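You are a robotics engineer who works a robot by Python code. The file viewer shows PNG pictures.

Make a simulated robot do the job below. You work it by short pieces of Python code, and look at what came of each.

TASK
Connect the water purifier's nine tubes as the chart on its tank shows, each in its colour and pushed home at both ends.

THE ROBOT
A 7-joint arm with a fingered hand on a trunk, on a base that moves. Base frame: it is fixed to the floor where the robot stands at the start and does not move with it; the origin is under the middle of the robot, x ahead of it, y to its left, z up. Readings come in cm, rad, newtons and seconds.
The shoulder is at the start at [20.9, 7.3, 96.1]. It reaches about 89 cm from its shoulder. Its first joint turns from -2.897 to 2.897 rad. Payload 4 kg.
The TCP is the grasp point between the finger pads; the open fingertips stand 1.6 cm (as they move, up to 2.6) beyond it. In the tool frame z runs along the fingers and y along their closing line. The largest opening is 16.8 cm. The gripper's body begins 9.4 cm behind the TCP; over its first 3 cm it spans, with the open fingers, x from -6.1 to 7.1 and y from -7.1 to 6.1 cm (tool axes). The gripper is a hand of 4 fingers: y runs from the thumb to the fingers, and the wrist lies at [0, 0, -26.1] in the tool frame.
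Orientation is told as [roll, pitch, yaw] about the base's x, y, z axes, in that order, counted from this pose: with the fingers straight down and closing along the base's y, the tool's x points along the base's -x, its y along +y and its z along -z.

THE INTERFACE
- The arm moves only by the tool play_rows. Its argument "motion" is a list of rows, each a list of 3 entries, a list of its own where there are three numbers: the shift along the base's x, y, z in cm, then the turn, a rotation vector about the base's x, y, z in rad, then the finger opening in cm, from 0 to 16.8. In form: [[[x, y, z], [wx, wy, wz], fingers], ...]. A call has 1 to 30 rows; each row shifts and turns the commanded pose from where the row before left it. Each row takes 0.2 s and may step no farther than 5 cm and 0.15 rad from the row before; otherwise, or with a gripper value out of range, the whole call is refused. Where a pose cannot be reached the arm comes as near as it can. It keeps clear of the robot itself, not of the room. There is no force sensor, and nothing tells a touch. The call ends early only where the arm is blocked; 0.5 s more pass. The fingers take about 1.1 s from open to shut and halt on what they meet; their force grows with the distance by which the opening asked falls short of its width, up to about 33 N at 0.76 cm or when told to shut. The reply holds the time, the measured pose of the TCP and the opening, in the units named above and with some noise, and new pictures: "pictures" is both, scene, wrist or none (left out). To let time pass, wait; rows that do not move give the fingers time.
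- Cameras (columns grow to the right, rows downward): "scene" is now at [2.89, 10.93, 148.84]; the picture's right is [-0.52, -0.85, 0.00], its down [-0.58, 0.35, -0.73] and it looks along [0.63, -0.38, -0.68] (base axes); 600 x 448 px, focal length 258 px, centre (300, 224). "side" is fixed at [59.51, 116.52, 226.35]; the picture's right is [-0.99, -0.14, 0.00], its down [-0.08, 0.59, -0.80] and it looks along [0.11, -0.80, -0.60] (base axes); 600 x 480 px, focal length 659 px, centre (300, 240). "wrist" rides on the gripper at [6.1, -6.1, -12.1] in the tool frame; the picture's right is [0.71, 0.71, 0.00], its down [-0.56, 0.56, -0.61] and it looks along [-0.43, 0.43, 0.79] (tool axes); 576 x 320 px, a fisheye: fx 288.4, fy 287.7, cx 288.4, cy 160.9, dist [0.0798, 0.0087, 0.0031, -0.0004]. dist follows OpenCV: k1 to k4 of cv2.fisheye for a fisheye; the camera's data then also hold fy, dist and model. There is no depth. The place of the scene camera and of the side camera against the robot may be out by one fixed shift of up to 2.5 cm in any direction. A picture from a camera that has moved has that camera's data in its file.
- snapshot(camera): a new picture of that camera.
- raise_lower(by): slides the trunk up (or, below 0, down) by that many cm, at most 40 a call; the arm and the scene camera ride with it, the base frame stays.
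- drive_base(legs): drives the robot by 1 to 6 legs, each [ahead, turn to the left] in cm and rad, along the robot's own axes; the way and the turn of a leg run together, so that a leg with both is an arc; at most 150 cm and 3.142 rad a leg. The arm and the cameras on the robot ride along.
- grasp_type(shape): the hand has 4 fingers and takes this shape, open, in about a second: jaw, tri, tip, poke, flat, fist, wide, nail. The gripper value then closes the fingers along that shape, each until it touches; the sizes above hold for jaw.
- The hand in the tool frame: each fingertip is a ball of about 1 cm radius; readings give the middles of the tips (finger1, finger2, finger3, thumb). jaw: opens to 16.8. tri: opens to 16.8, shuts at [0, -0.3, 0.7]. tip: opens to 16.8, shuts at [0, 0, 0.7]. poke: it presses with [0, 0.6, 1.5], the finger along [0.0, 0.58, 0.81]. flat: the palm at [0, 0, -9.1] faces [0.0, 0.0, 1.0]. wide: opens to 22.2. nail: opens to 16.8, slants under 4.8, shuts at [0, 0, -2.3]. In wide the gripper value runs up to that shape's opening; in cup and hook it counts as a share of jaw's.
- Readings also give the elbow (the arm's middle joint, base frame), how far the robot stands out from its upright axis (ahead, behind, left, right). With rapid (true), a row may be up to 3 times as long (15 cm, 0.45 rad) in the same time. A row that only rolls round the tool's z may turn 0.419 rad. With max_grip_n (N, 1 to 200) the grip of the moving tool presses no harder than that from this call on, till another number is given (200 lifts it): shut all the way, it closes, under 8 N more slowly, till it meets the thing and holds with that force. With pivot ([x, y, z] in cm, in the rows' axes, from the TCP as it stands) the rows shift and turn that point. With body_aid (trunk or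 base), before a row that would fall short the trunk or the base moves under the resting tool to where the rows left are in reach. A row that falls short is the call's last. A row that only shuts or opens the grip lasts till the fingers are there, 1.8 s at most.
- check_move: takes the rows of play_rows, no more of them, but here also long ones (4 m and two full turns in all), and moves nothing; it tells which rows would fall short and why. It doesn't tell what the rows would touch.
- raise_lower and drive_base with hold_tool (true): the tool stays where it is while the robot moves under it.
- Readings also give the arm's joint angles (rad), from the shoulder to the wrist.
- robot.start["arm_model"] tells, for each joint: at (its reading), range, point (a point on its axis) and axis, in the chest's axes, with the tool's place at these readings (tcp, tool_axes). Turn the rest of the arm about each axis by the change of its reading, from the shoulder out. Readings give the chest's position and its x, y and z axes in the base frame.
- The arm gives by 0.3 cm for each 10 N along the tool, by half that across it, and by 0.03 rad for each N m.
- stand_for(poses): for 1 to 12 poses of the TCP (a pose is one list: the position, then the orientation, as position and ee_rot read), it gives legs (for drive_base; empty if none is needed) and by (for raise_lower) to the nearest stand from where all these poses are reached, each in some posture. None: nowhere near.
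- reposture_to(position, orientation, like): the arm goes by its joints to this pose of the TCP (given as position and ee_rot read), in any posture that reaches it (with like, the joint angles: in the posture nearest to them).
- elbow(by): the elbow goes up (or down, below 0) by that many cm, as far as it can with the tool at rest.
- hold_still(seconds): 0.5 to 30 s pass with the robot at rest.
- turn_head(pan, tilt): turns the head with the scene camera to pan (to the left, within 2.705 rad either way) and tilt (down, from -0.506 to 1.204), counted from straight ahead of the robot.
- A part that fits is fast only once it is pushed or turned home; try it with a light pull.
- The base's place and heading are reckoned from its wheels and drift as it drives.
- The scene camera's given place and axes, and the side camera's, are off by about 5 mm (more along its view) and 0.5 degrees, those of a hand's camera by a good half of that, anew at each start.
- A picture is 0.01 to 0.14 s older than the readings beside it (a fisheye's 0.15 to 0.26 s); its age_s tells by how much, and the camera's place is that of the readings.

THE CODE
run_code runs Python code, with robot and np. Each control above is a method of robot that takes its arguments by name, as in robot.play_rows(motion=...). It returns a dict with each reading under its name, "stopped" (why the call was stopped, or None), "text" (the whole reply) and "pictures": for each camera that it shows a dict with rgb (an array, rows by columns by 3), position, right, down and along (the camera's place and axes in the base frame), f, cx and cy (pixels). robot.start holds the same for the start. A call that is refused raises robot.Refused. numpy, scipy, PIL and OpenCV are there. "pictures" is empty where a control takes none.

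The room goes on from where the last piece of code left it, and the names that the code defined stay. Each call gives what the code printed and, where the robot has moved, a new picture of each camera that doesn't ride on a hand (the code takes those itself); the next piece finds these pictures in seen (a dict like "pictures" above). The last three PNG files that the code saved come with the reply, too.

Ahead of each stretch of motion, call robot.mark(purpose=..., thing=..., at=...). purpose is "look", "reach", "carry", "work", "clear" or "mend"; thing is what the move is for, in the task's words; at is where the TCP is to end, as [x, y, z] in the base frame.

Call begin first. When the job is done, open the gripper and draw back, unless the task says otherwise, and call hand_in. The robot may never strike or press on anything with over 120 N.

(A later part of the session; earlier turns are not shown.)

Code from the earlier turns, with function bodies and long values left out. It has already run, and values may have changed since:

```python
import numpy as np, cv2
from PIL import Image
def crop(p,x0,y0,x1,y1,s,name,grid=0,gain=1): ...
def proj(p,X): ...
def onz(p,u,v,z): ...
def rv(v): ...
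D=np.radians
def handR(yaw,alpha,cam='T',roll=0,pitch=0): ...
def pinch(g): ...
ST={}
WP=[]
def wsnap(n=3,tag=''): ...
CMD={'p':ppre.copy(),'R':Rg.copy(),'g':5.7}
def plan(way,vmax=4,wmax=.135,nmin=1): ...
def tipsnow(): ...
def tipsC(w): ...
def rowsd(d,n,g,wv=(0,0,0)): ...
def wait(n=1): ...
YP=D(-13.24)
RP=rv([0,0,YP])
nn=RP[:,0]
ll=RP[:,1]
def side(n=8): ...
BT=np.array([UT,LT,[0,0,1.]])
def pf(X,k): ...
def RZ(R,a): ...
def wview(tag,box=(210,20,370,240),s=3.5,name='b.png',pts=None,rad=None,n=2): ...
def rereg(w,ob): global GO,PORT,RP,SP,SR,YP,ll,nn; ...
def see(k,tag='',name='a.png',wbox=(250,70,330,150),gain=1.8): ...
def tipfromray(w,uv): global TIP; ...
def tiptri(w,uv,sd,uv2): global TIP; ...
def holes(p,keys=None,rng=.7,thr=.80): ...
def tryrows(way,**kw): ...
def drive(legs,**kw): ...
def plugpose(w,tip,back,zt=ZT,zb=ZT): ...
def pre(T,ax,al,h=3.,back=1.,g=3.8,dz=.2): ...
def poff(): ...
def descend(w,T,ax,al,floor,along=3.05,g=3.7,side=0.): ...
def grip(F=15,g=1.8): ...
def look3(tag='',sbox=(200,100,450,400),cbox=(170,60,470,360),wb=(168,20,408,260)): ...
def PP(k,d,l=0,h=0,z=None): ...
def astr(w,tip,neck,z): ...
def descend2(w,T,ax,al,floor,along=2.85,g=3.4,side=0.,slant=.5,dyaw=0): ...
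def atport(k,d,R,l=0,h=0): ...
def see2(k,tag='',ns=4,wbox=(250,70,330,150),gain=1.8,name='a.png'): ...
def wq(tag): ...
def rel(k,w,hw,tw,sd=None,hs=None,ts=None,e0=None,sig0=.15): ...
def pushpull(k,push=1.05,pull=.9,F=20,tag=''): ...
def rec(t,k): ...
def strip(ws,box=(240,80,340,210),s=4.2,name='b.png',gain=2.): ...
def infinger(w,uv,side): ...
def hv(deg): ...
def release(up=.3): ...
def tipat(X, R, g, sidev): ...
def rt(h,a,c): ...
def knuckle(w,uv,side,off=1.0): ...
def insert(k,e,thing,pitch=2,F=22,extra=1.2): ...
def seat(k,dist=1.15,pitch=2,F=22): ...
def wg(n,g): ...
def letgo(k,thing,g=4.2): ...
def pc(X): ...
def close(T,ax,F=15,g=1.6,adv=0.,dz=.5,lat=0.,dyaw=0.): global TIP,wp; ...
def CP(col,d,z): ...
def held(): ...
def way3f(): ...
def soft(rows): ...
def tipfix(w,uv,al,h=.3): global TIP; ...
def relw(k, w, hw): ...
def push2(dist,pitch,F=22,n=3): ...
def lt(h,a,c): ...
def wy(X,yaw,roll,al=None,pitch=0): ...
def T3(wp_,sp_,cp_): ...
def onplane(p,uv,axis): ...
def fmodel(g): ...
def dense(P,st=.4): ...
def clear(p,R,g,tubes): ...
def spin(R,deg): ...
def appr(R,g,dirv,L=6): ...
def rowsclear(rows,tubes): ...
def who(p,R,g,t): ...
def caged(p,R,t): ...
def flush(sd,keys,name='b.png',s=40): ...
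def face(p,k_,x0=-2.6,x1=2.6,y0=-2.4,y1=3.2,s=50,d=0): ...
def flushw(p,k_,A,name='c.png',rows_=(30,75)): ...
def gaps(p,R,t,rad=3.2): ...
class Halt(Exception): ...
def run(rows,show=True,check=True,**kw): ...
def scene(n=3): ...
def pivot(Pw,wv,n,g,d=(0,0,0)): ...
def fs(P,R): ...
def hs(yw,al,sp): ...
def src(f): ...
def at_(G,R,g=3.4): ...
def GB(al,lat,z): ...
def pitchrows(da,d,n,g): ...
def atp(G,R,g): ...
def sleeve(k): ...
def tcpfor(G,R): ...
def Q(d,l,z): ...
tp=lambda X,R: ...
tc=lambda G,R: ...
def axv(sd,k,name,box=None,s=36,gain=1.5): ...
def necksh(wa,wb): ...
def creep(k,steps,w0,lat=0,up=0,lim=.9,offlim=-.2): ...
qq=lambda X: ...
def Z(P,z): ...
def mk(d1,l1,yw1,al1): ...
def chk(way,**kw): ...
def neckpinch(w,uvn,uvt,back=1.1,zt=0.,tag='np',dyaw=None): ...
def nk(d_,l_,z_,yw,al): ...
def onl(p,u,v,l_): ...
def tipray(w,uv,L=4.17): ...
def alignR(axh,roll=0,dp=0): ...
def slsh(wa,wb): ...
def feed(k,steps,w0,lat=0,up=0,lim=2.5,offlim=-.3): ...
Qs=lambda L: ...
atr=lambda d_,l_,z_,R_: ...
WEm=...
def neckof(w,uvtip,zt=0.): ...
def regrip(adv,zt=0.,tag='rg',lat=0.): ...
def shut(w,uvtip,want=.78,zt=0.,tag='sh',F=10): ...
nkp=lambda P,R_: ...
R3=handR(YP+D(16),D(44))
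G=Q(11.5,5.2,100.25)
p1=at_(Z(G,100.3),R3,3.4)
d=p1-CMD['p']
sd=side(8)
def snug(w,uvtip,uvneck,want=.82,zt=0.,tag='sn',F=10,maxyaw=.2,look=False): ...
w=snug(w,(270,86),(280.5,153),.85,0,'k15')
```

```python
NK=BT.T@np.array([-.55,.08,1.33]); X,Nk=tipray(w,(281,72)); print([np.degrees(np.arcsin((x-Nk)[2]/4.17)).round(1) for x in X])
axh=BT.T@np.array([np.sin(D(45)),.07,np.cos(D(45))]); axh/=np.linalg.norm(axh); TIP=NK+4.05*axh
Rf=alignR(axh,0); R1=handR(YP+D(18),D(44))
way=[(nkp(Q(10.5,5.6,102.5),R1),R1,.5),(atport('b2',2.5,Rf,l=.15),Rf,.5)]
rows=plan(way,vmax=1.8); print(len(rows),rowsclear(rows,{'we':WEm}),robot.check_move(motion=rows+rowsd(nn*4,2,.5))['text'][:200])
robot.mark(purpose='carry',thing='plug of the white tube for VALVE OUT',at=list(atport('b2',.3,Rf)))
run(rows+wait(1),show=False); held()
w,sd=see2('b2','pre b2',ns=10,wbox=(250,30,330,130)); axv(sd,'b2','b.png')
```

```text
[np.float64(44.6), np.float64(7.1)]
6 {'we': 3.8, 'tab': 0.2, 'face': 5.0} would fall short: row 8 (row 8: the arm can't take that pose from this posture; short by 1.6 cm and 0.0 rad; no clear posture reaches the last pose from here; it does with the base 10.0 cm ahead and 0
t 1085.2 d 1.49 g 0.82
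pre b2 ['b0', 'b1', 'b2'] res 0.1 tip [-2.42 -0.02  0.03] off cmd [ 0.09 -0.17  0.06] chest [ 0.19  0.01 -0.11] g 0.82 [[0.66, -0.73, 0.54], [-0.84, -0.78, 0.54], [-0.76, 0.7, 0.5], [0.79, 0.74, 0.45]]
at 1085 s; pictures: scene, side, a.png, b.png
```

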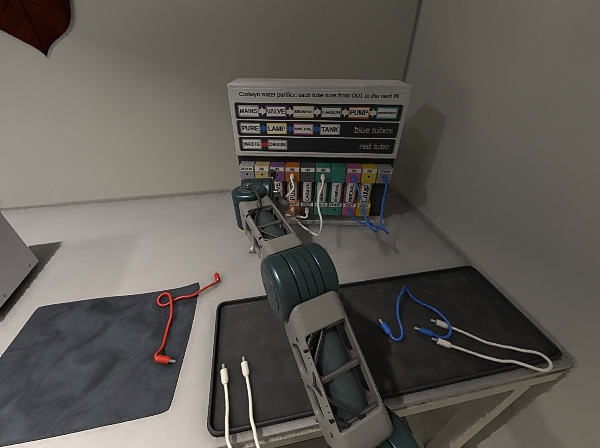

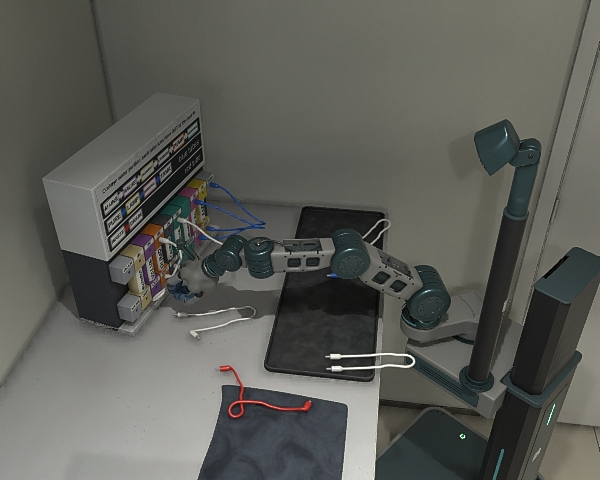

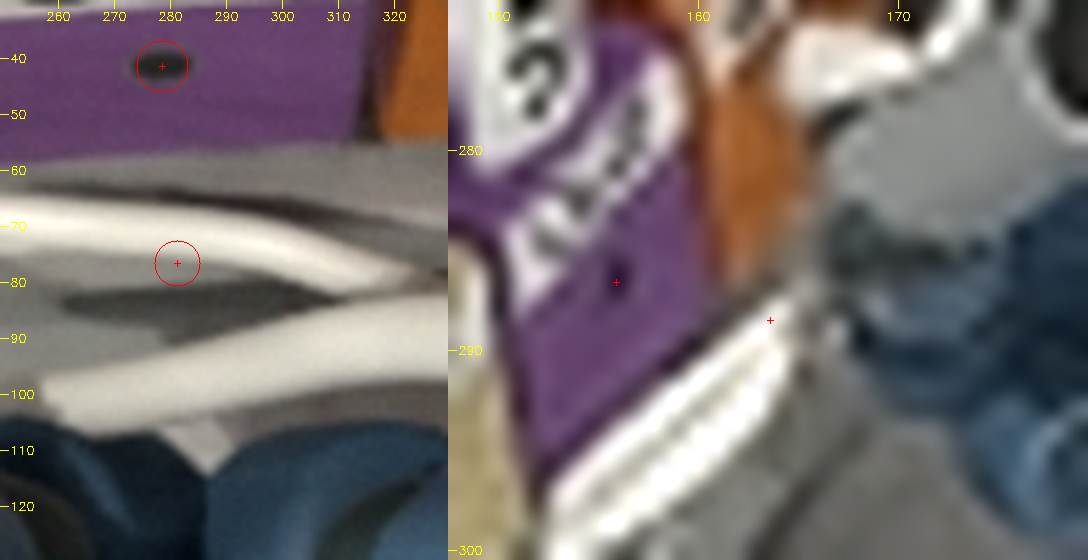

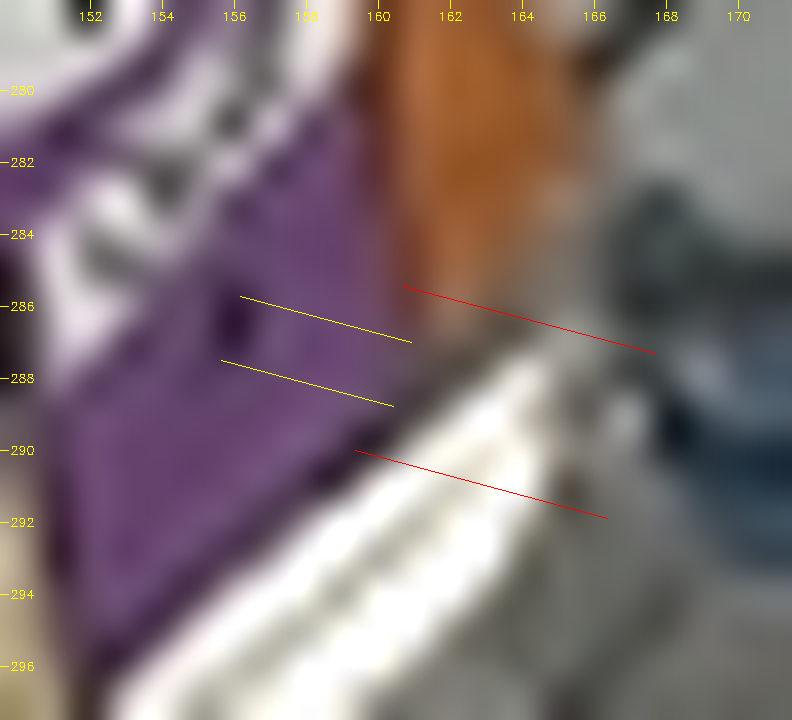

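```python
ims=[]
for t in ['h11','i2','k2','k8','k15']:
    x=[y for y in WP if y['tag']==t][-1]; print(t,tipsC(x)[:,2].round(2),(np.array(x['st']['fingertips'])@BT.T).round(2).tolist())
    ims.append(np.array(Image.fromarray(np.clip(x['rgb'][60:205,262:312]*2.,0,255).astype(np.uint8)).resize((50*4,145*4),Image.LANCZOS)))
Image.fromarray(np.hstack(ims)).save('b.png')
sd=side(14); crop(sd,165,295,265,345,10,'a.png',grid=5,gain=1.2); w=wsnap(3,'k16'); crop(w,180,100,400,320,4,'c.png',grid=20,gain=1.6)
```

```text
h11 [101.18 100.01 100.05 101.31] [[0.62, -0.57, 0.44], [-0.94, -0.9, 0.52], [-0.91, 0.95, 0.49], [0.76, 0.74, 0.41]]
i2 [101.27 100.04 100.06 101.27] [[0.73, -0.67, 0.5], [-0.86, -0.91, 0.63], [-0.94, 0.91, 0.51], [0.73, 0.76, 0.5]]
k2 [101.74 100.47 100.39 101.76] [[0.7, -0.69, 0.41], [-0.88, -0.92, 0.6], [-0.95, 0.89, 0.64], [0.79, 0.74, 0.47]]
k8 [101.6  100.39 100.46 101.64] [[0.68, -0.66, 0.54], [-0.95, -0.87, 0.59], [-0.9, 0.86, 0.54], [0.68, 0.61, 0.48]]
k15 [101.42 100.14 100.22 101.41] [[0.66, -0.67, 0.28], [-0.88, -0.94, 0.52], [-0.92, 0.93, 0.37], [0.74, 0.83, 0.38]]
at 1085 s; pictures: b.png, a.png, c.png
```

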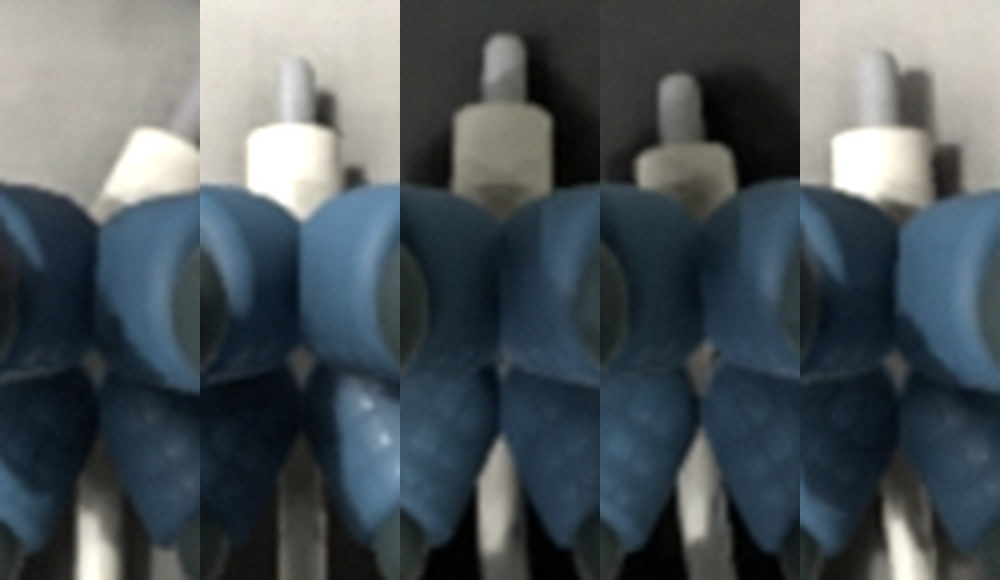

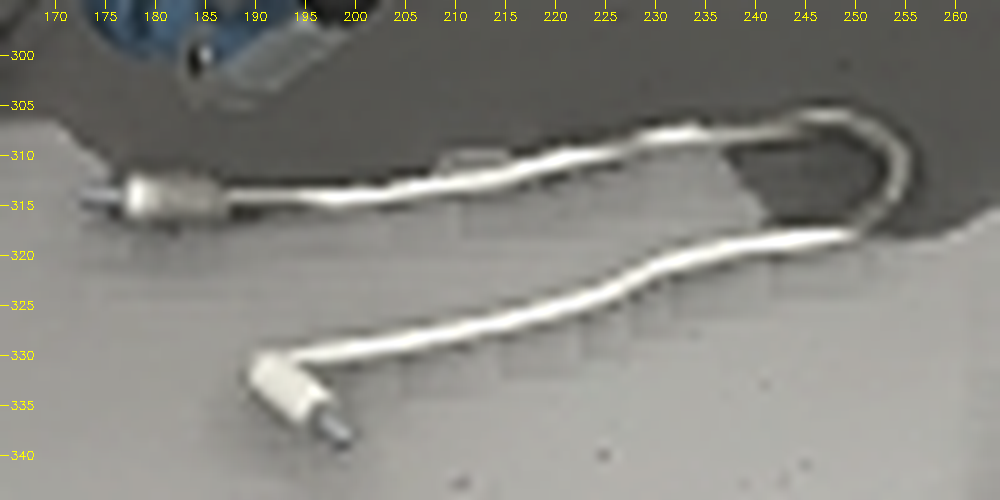

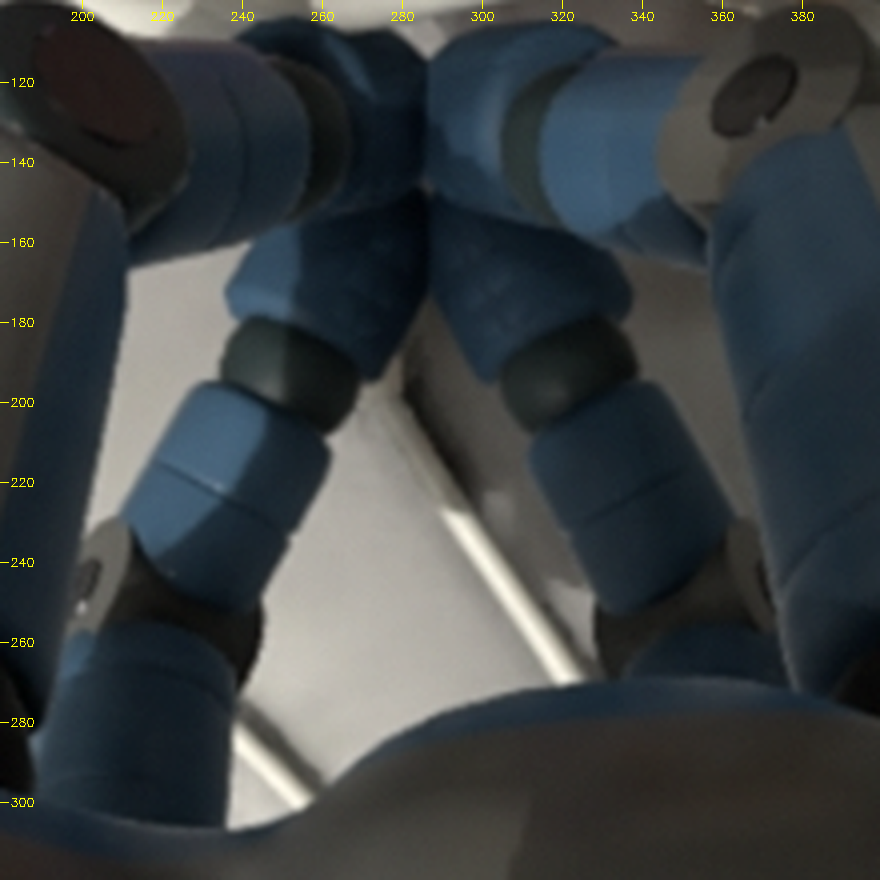

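```python
SBd=lambda X: X-.5*nn   # side view reads about .5 too near the face at table level
T=SBd(onz(sd,172.5,314,99.75)); N=SBd(onz(sd,187,314,99.7)); print(qq(T),qq(N),qq(onz(w,276,195,99.7)))
ax=T-N; ax[2]=0; ax/=np.linalg.norm(ax); hd=np.arctan2(ax[1],ax[0]); print(np.degrees(hd-YP)); off=-.4*ll; Rn=handR(hd,D(42))
R1=handR(YP+D(10),D(43))
way=[(at_(Q(10,5,104.5),R1,2.5),R1,3.4),(at_(Z(N-1.6*ax-off,101.6),Rn),Rn,3.4)]
rows=plan(way,vmax=2); rows=[[a,b,3.4] for a,b,c in rows]; print(len(rows),rowsclear(rows,{'we':WEm}))
robot.mark(purpose='mend',thing='white tube just behind its plug for VALVE OUT',at=list(way[-1][0]))
run(rows+wg(1,3.4),show=False); w=wview('k17',box=(230,60,350,220),s=5); print(qq(tipsC(w)))
```

```text
[[ 6.21  7.33 99.75]] [[ 9.92  5.85 99.7 ]] [[ 9.33  5.81 99.7 ]]
21.748598318589124
5 {'we': 3.0, 'tab': 1.5, 'face': 4.5}
[[  8.3    4.35 104.3 ]
 [ 10.74   3.5  101.62]
 [ 12.01   6.95 101.63]
 [  9.67   7.92 104.31]]
at 1087 s; pictures: scene, side, b.png
```

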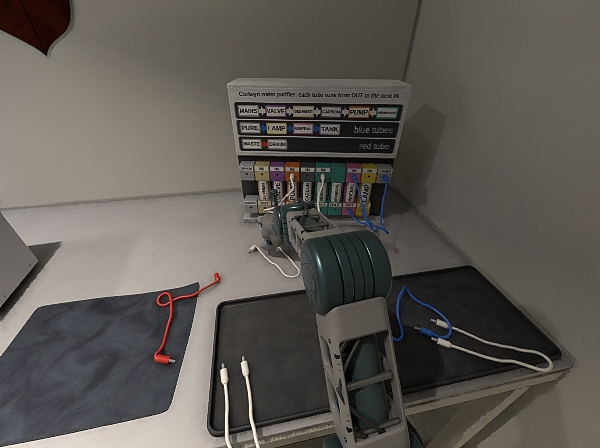

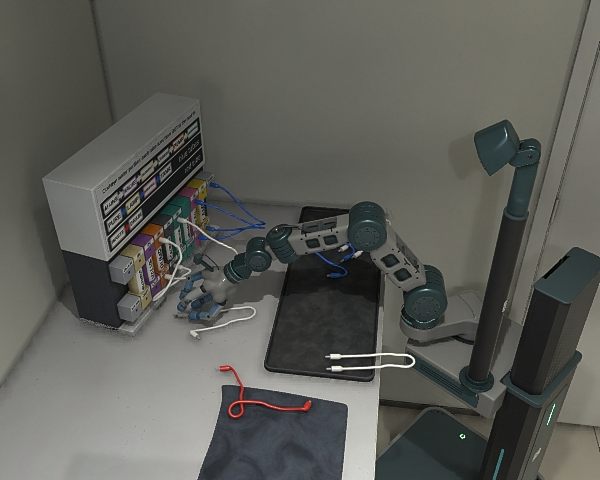

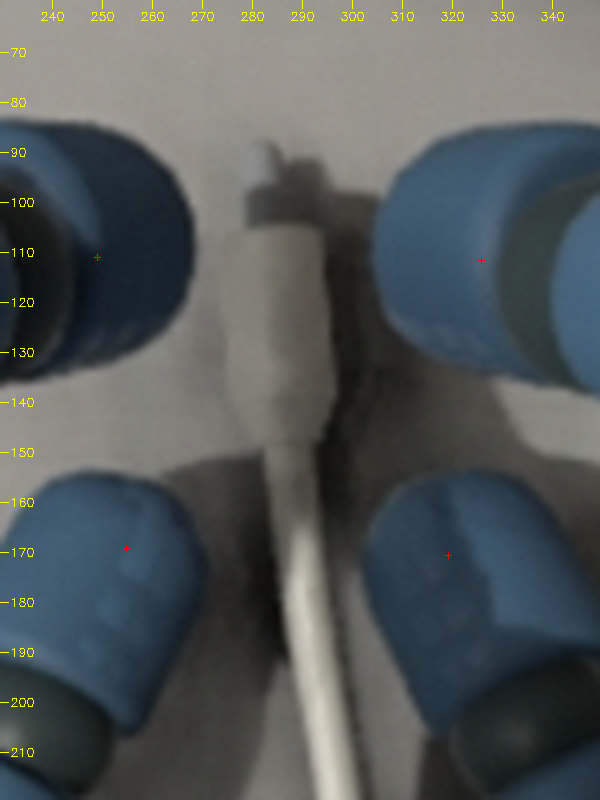

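```python
def snug(w,uvtip,uvneck,want=.82,zt=0.,tag='sn',F=10,maxyaw=.2,look=False,zc=99.85):
    T=onz(w,*uvtip,99.75+zt); B=onz(w,*uvneck,99.75+zt); a=(T-B)/np.linalg.norm(T-B); N=T-4.17*a; R0=CMD['R']; g0=CMD['g']; z=R0[:,2]
    dy=np.clip((np.arctan2(a[1],a[0])-np.arctan2(z[1],z[0])+np.pi)%(2*np.pi)-np.pi,-maxyaw,maxyaw); R=rv([0,0,dy])@R0
    off=(w['pt']+w['Rt']@pinch(g0))-(CMD['p']+R0@pinch(g0)); oz=off[2]; off[2]=0; P=N-want*a-off
    p1=at_(Z(P,100.08+zt),R,g0); p2=at_(Z(P,zc+zt),R,.5); d0=p1-CMD['p']; d=p2-p1
    print('len',np.linalg.norm(T-B).round(2),'neck',qq(N),'dyaw',np.degrees(dy).round(1),'off',off.round(2),round(oz,2),'move',d0.round(2))
    run(rowsd(d0*[.75,.75,.4],1,g0,(0,0,dy*.7))+rowsd(d0*[.25,.25,.6],1,g0,(0,0,dy*.3))+wg(1,g0),show=False,check=False)
    if look: return wview(tag,box=(230,60,350,220),s=5)
    run(rowsd(d*.6,1,2.0)+rowsd(d*.4,1,.5)+wg(3,.5),max_grip_n=F,show=False,check=False); held()
    w=wview(tag,box=(230,50,350,200),s=5); print(tipsC(w)[:,2].round(2),(np.array(ST['fingertips'])@BT.T).round(2).tolist()); return w
w=snug(w,(282.3,87.5),(287.3,149),.85,0,'k18')
```

```text
len 4.32 neck [[ 9.72  5.88 99.75]] dyaw 4.3 off [ 0.05 -0.42  0.  ] -0.04 move [ 0.81  0.11 -1.52]
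t 1088.8 d 1.91 g 1.02
[101.35 100.1  100.15 101.39] [[0.62, -0.69, 0.39], [-0.92, -0.96, 0.55], [-0.95, 0.94, 0.45], [0.74, 0.71, 0.47]]
at 1089 s; pictures: scene, side, b.png
```

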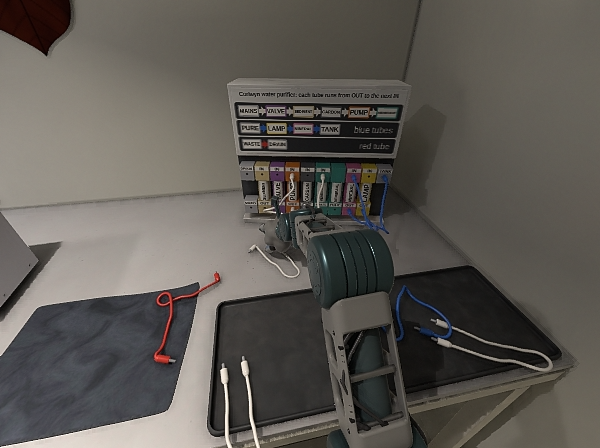

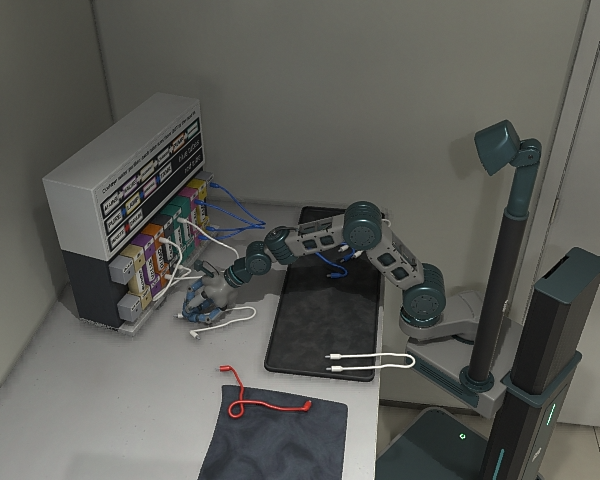

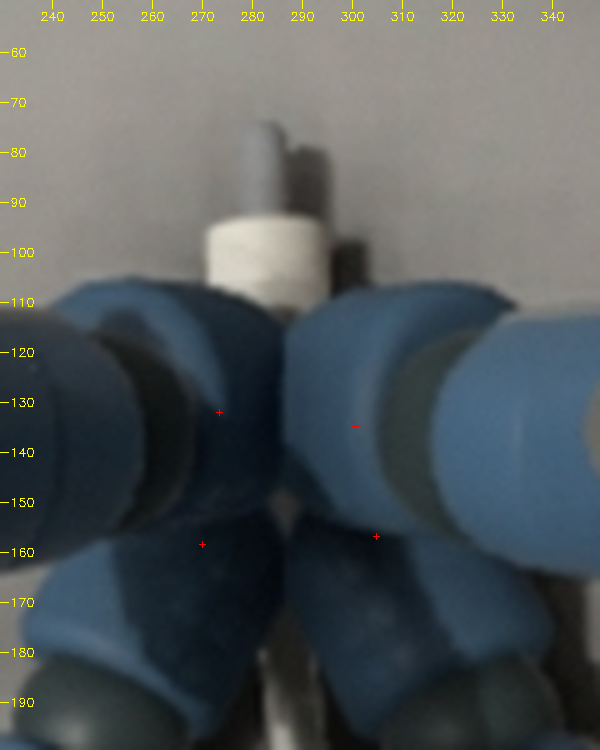

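```python
run(rowsd([0,0,.6],1,.5)+rowsd([0,0,1.2],1,.5)+wait(1),show=False,check=False); held(); w=wview('k19',box=(230,50,350,200),s=5); print(tipsC(w)[:,2].round(2),(np.array(ST['fingertips'])@BT.T).round(2).tolist())
```

```text
t 1090.1 d 1.85 g 0.94
[102.81 101.57 101.51 102.85] [[0.62, -0.69, 0.39], [-0.92, -0.96, 0.55], [-0.91, 0.88, 0.64], [0.74, 0.71, 0.47]]
at 1090 s; pictures: scene, side, b.png
```

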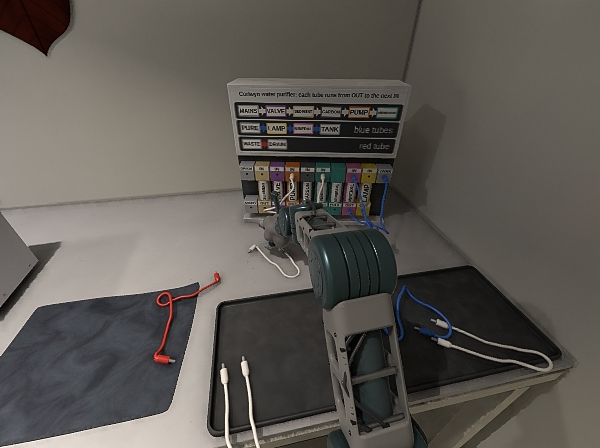

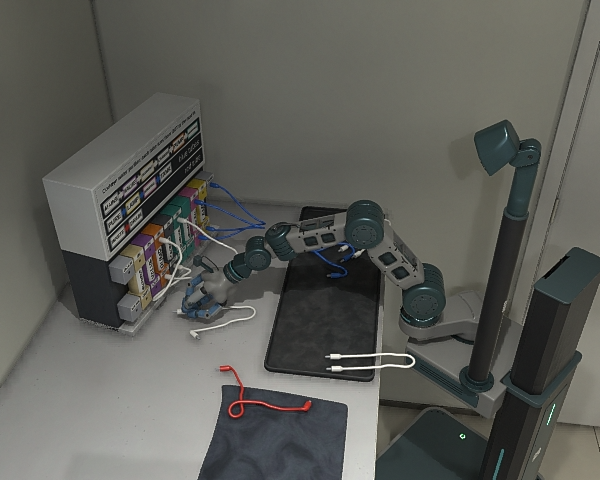

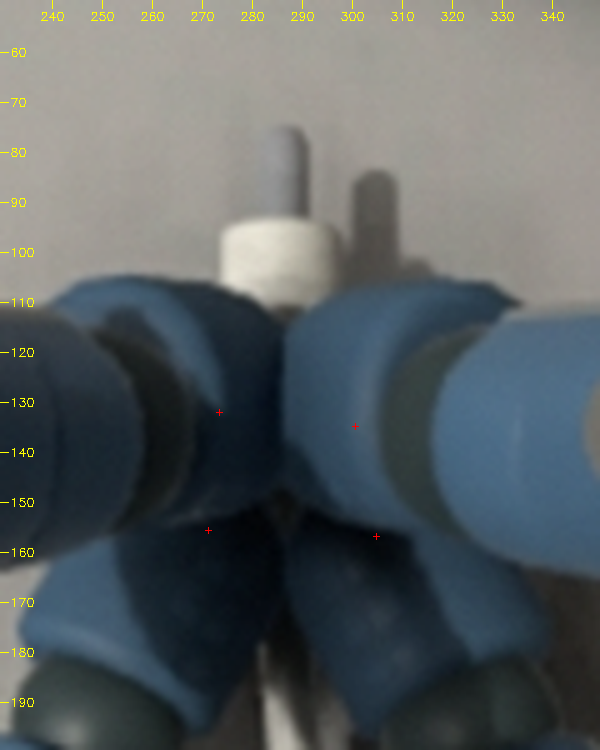

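```python
NK=BT.T@np.array([-.6,.05,1.33]); X,Nk=tipray(w,(286.7,74.3)); print([np.degrees(np.arcsin((x-Nk)[2]/4.17)).round(1) for x in X])
a=(X[-1]-Nk)/4.17; axh=w['Rt'].T@a; TIP=NK+4.05*axh; print(BT@axh)
Rf=alignR(axh,0,dp=-3); R1=handR(YP+D(20),D(42)); print('axis',RP.T@Rf@axh)
way=[(nkp(Q(9.2,5.8,103.6),R1),R1,.5),(atport('b2',1.6,Rf,l=.15),Rf,.5)]
rows=plan(way,vmax=1.3,wmax=.07); print(len(rows),rowsclear(rows,{'we':WEm}),robot.check_move(motion=rows+rowsd(nn*3.2,8,.5))['text'][:130])
run(rows+wait(1),show=False); held()
w,sd=see2('b2','pre b2',ns=10,wbox=(250,30,330,130)); axv(sd,'b2','b.png')
```

```text
[np.float64(49.2), np.float64(4.9)]
[ 0.73 -0.    0.68]
axis [ 1.   -0.    0.05]
8 {'we': 3.6, 'tab': 1.8, 'face': 4.1} every row is in reach
fingertips at the last pose, as now bent (base frame): [[112.6, -15.8, 107.5], [111.5, -15.7, 106.2], [112.0
t 1092.2 d 1.85 g 0.95
pre b2 ['b0', 'b1', 'b2'] res 0.12 tip [-1.43  0.05  0.05] off cmd [ 0.17 -0.09  0.08] chest [ 0.21  0.01 -0.18] g 0.95 [[0.62, -0.69, 0.39], [-0.92, -0.96, 0.55], [-0.91, 0.88, 0.64], [0.74, 0.71, 0.47]]
at 1092 s; pictures: scene, side, a.png, b.png
```

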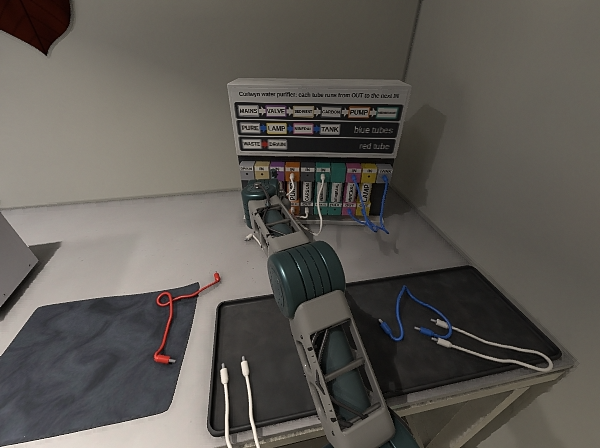

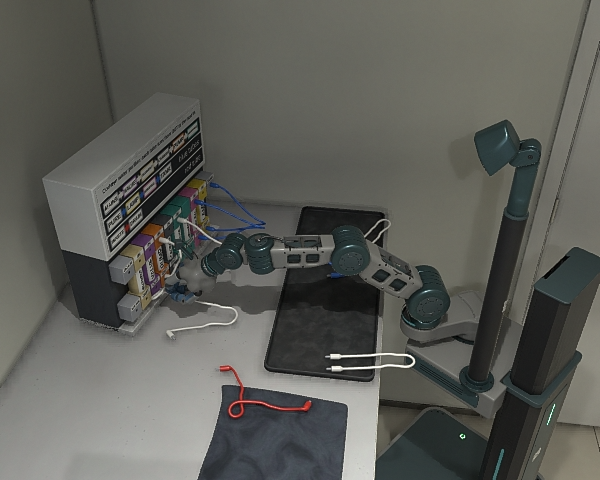

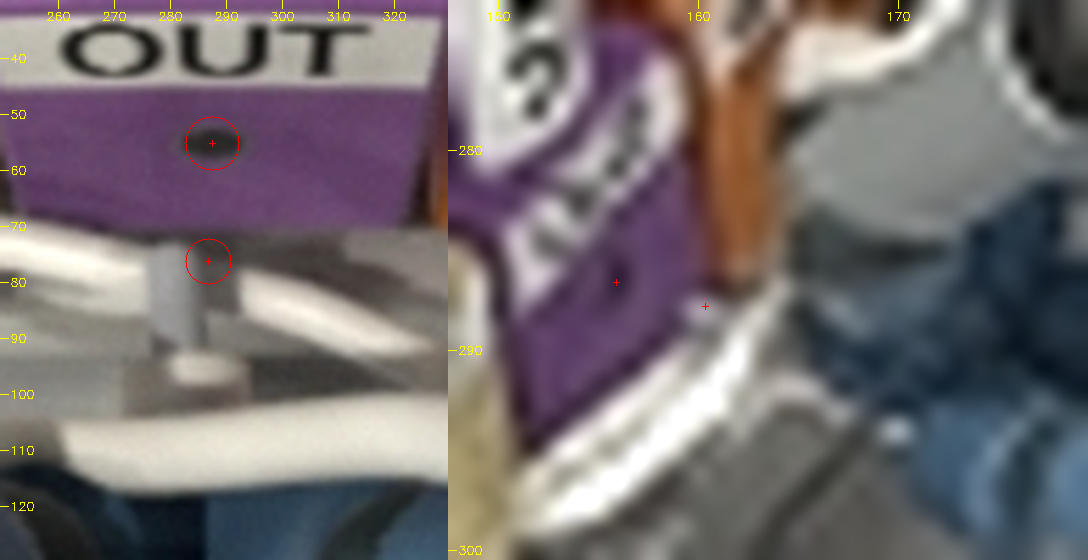

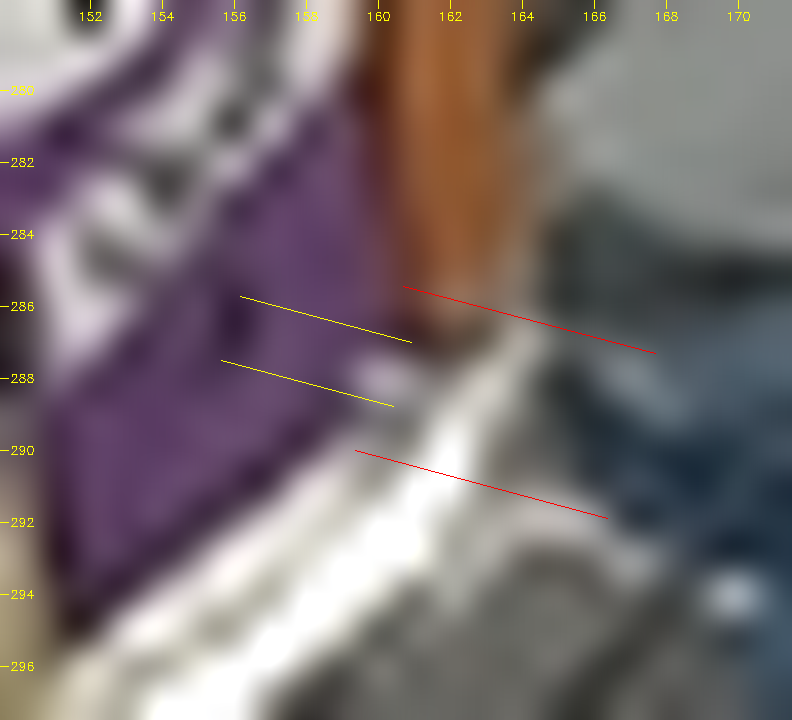

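```python
def retip(w,uv,k,sd=None):
    global TIP,axh
    X,Nk=tipray(w,uv); a=(X[-1]-Nk)/4.17; axh=w['Rt'].T@a; TIP=NK+4.05*axh; Xp=w['pt']+w['Rt']@TIP
    print('tip',pf(Xp,k).round(2),'axis',(RP.T@a).round(3),'side',None if sd is None else proj(sd,Xp)); return pf(Xp,k),RP.T@a
def closein(k,e,a,d=.4,dh=0.,dl=0.,pitch=0.,n=3):
    P=CMD['p']+CMD['R']@TIP; wv=np.array([0,0,-np.arctan2(a[1],a[0])])+ll*D(pitch)
    run(pivot(P,wv,n,CMD['g'],RP@np.array([-e[0]-d,-e[1]+dl,-e[2]+dh]))+wait(1),show=False); held()
e,a=retip(w,(280,72.7),'b2',sd)
closein('b2',e,a,d=.55)
w,sd=see2('b2','near b2',ns=14,wbox=(255,45,315,115)); axv(sd,'b2','b.png',gain=1.6)
```

```text
tip [-1.48  0.42  0.36] axis [0.99 0.09 0.12] side [159.65 287.82]
t 1093.4 d 1.85 g 0.99
near b2 ['b0', 'b1', 'b2', 'b5'] res 0.22 tip [-0.56 -0.05  0.01] off cmd [ 0.17 -0.15  0.09] chest [ 0.16 -0.02 -0.18] g 0.99 [[0.62, -0.69, 0.39], [-0.92, -0.96, 0.55], [-0.91, 0.88, 0.64], [0.74, 0.71, 0.47]]
at 1093 s; pictures: scene, side, a.png, b.png
```

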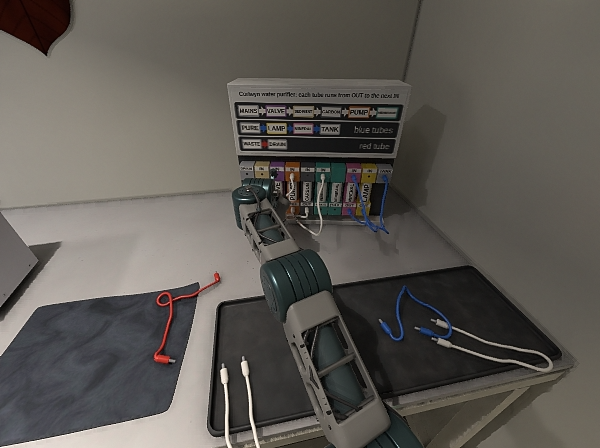

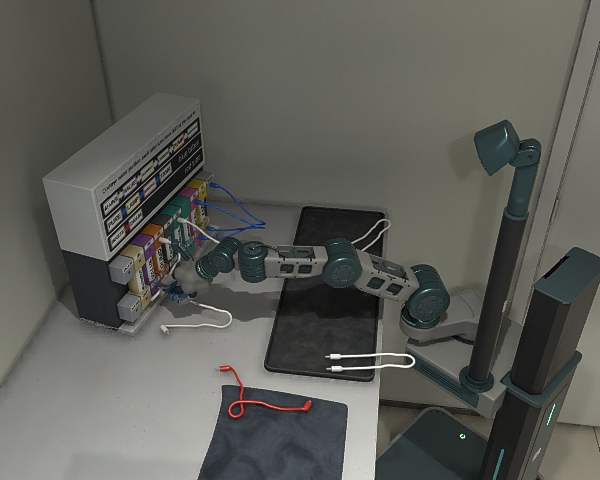

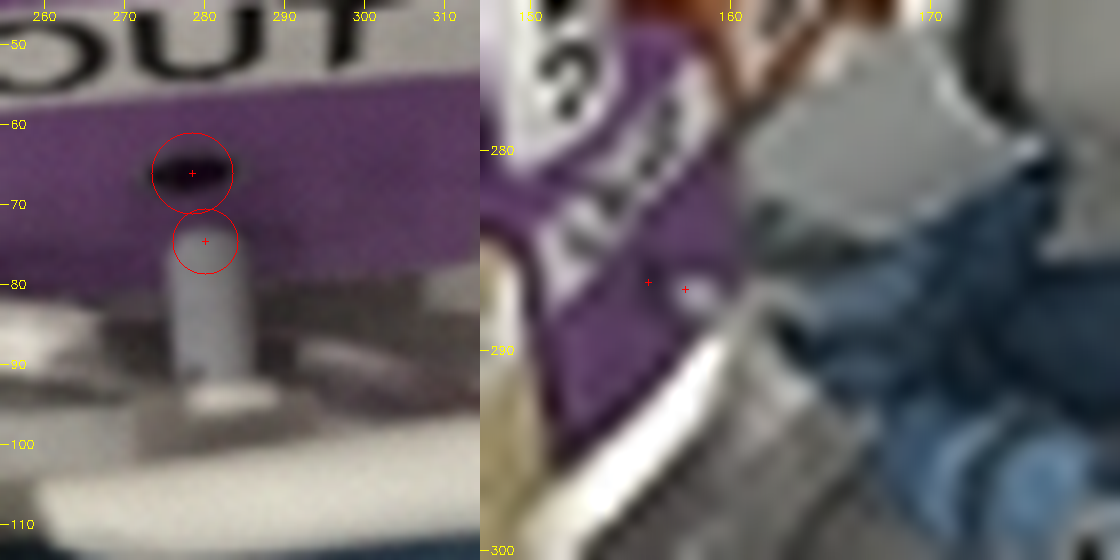

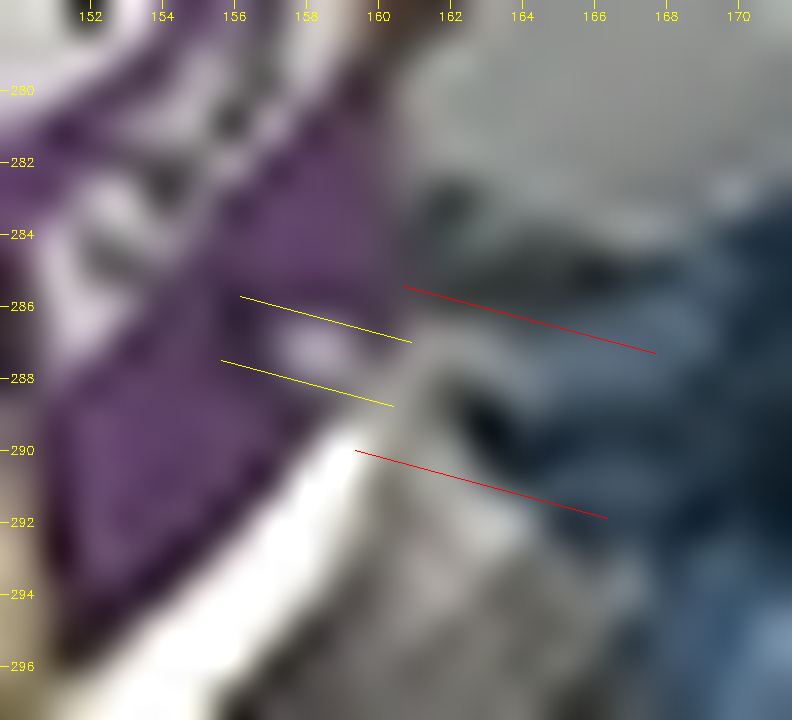

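```python
robot.mark(purpose='work',thing='white tube plug into the port (b2)',at=[float(x) for x in CMD['p']+1.8*nn])
w0=wq('b2pre'); w=feed('b2',[.35,.3,.3],w0,lat=.08,lim=9)
sd=side(6); axv(sd,'b2','b.png'); print(ST['joint angles'] if 'joint angles' in ST else list(ST))
```

```text
step 0.35 shift (np.float64(0.0), np.float64(0.8), 0.92) d 1.85 off [ 0.16 -0.39  0.04] tip [-0.21 -0.2  -0.04]
step 0.3 shift (np.float64(0.4), np.float64(0.2), 0.96) d 1.85 off [ 0.11 -0.19  0.1 ] tip [ 0.03 -0.01  0.02]
step 0.3 shift (np.float64(0.2), np.float64(-2.0), 0.88) d 1.85 off [-0.04 -0.16  0.01] tip [ 0.19  0.03 -0.07]
[-0.99, 0.049, 1.054, 0.45, 0.66, 0.829, 2.302]
at 1096 s; pictures: scene, side, a.png, b.png
```

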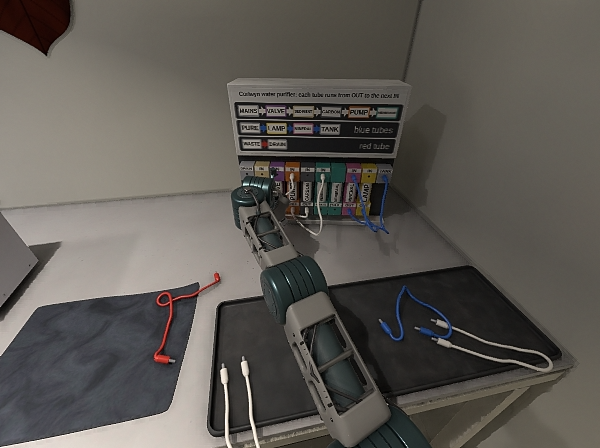

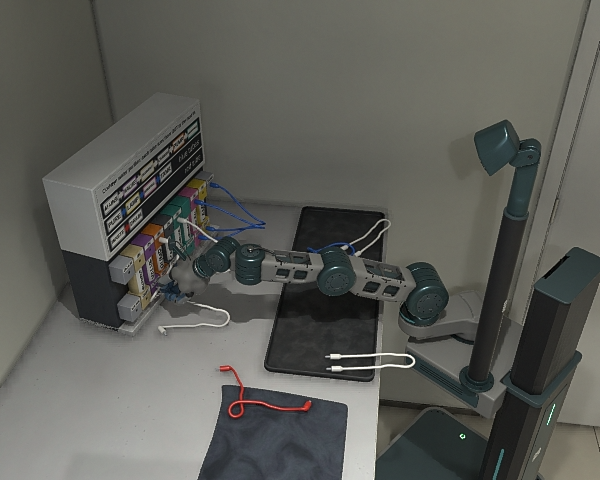

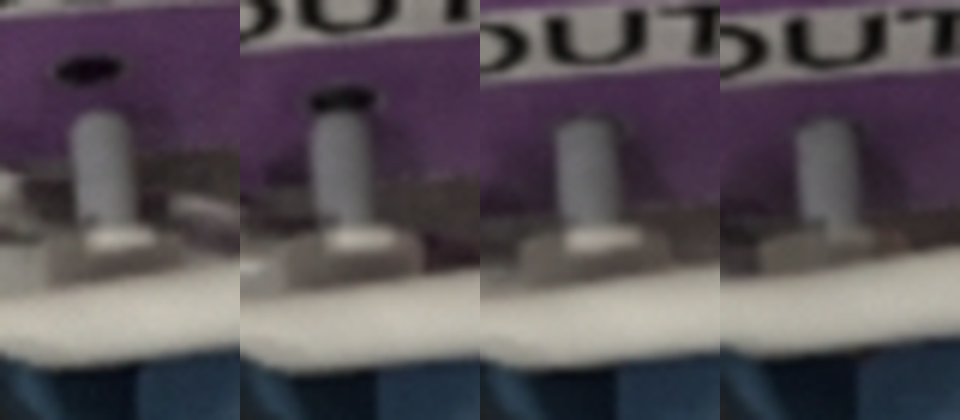

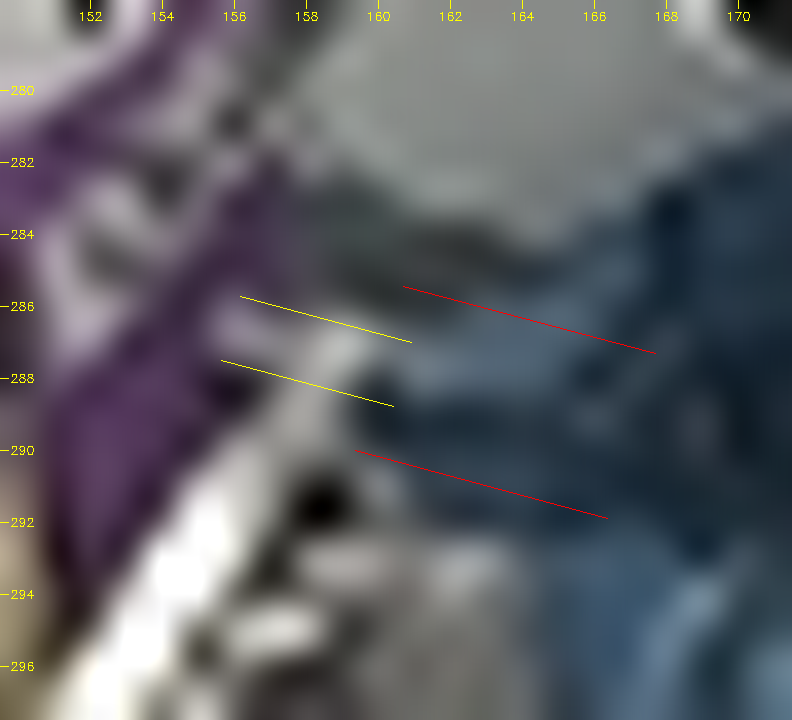

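```python
run(pivot(CMD['p']+CMD['R']@NK,-ll*D(5),2,.5,np.array([0,0,.25])+.25*nn)+wait(1),show=False); held()
w1=wq('b2a'); print(pf(w1['pt']+w1['Rt']@TIP,'b2'),RP.T@(w1['pt']-CMD['p']))
w=feed('b2',[.3,.3],w1,lim=9)
sd=side(6); axv(sd,'b2','b.png')
```

```text
t 1097.2 d 1.85 g 0.99
[ 0.45 -0.18  0.57] [ 0.03 -0.34  0.06]
step 0.3 shift (np.float64(0.0), np.float64(-0.6), 0.91) d 1.85 off [-0.17 -0.34  0.05] tip [ 0.54 -0.18  0.56]
step 0.3 shift (np.float64(1.0), np.float64(0.4), 0.89) d 1.85 off [-0.36 -0.23  0.06] tip [ 0.65 -0.06  0.56]
at 1099 s; pictures: scene, side, a.png, b.png
```

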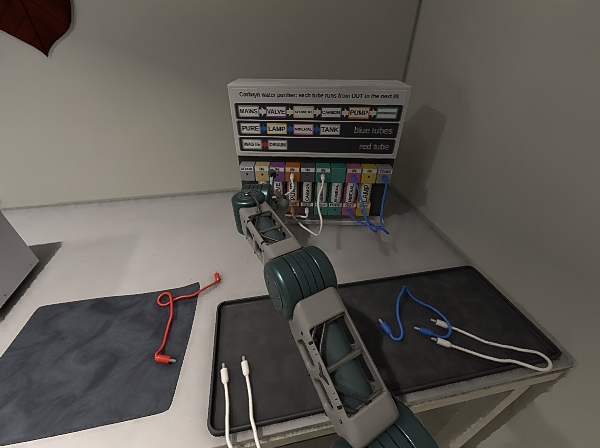

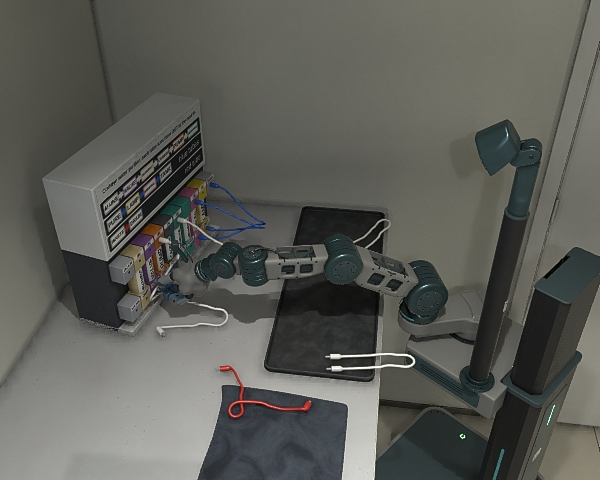

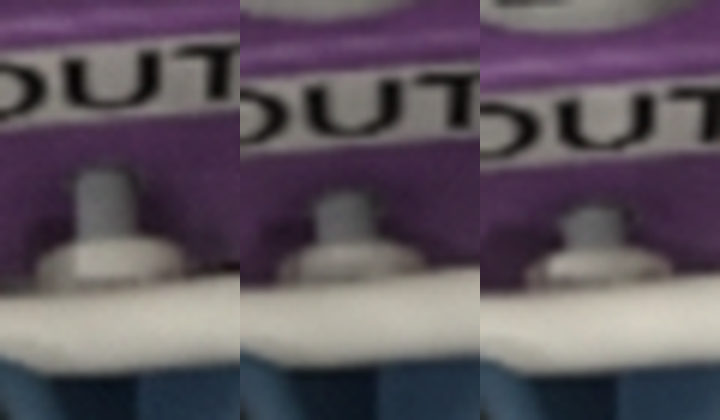

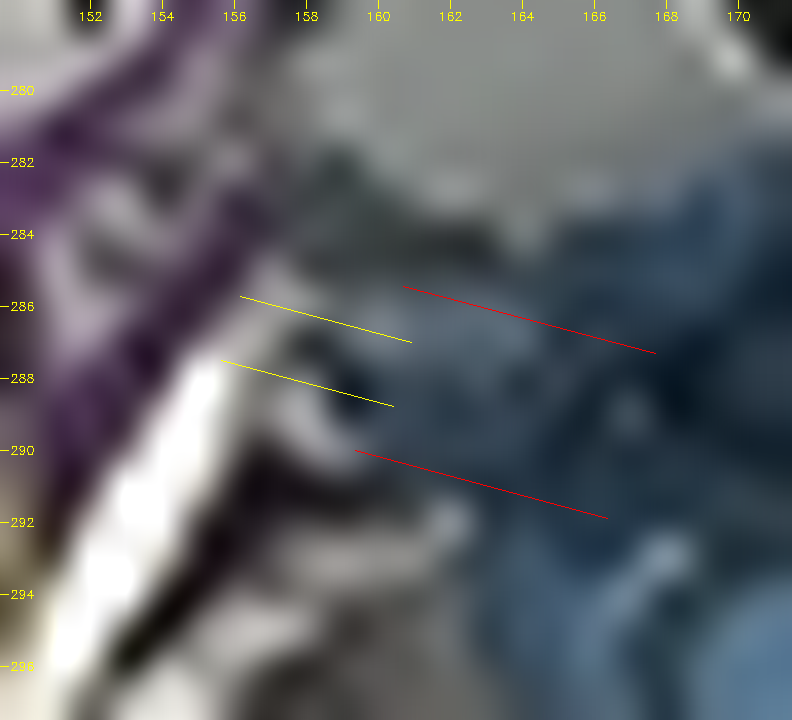

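```python
w=wview('b2b',box=(200,40,380,220),s=4.5); print(qq(tipsC(w)), ST['joint angles'])
print(pf(w['pt']+w['Rt']@NK,'b2'), RP.T@w['Rt'][:,2])
```

```text
[[  3.32   4.19 107.31]
 [  4.2    3.99 106.03]
 [  3.96   5.82 105.98]
 [  3.06   5.56 107.35]] [-0.942, -0.021, 0.918, 0.764, 0.595, 0.6, 2.438]
[-3.31 -0.07 -0.27] [ 0.77 -0.07 -0.64]
at 1099 s; pictures: b.png
```

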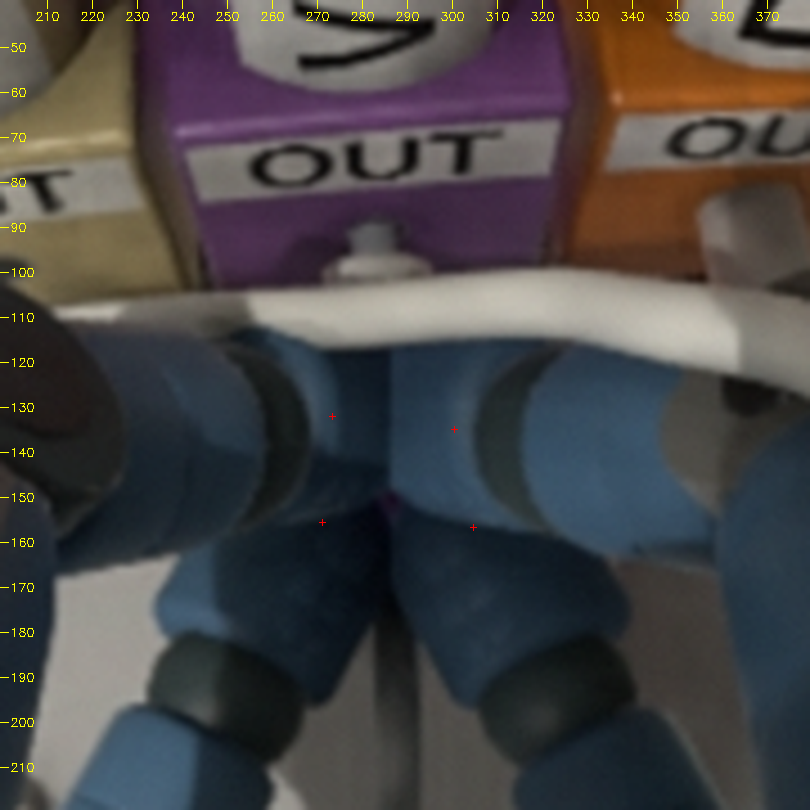

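```python
run(pivot(CMD['p']+CMD['R']@NK,-ll*D(5),2,.5,np.array([0,0,.2])+.1*nn)+wait(1),show=False); held()
w1=wq('b2c'); print(pf(w1['pt']+w1['Rt']@NK,'b2'),RP.T@(w1['pt']-CMD['p']))
w=feed('b2',[.25,.25],w1,lim=9,offlim=-.2); print(pf(w['pt']+w['Rt']@NK,'b2'))
sd=side(6); axv(sd,'b2','b.png')
```

```text
t 1099.8 d 1.88 g 1.05
[-3.1  -0.01 -0.09] [-0.25 -0.17  0.04]
step 0.25 shift (np.float64(0.2), np.float64(0.2), 0.98) d 1.88 off [-0.4  -0.22  0.03] tip [ 0.88 -0.02  1.07]
step 0.25 shift (np.float64(5.0), np.float64(4.2), 0.79) d 2.14 off [-0.24 -0.29  0.07] tip [ 1.29 -0.1   1.13]
[-2.59 -0.12 -0.05]
at 1101 s; pictures: scene, side, a.png, b.png
```

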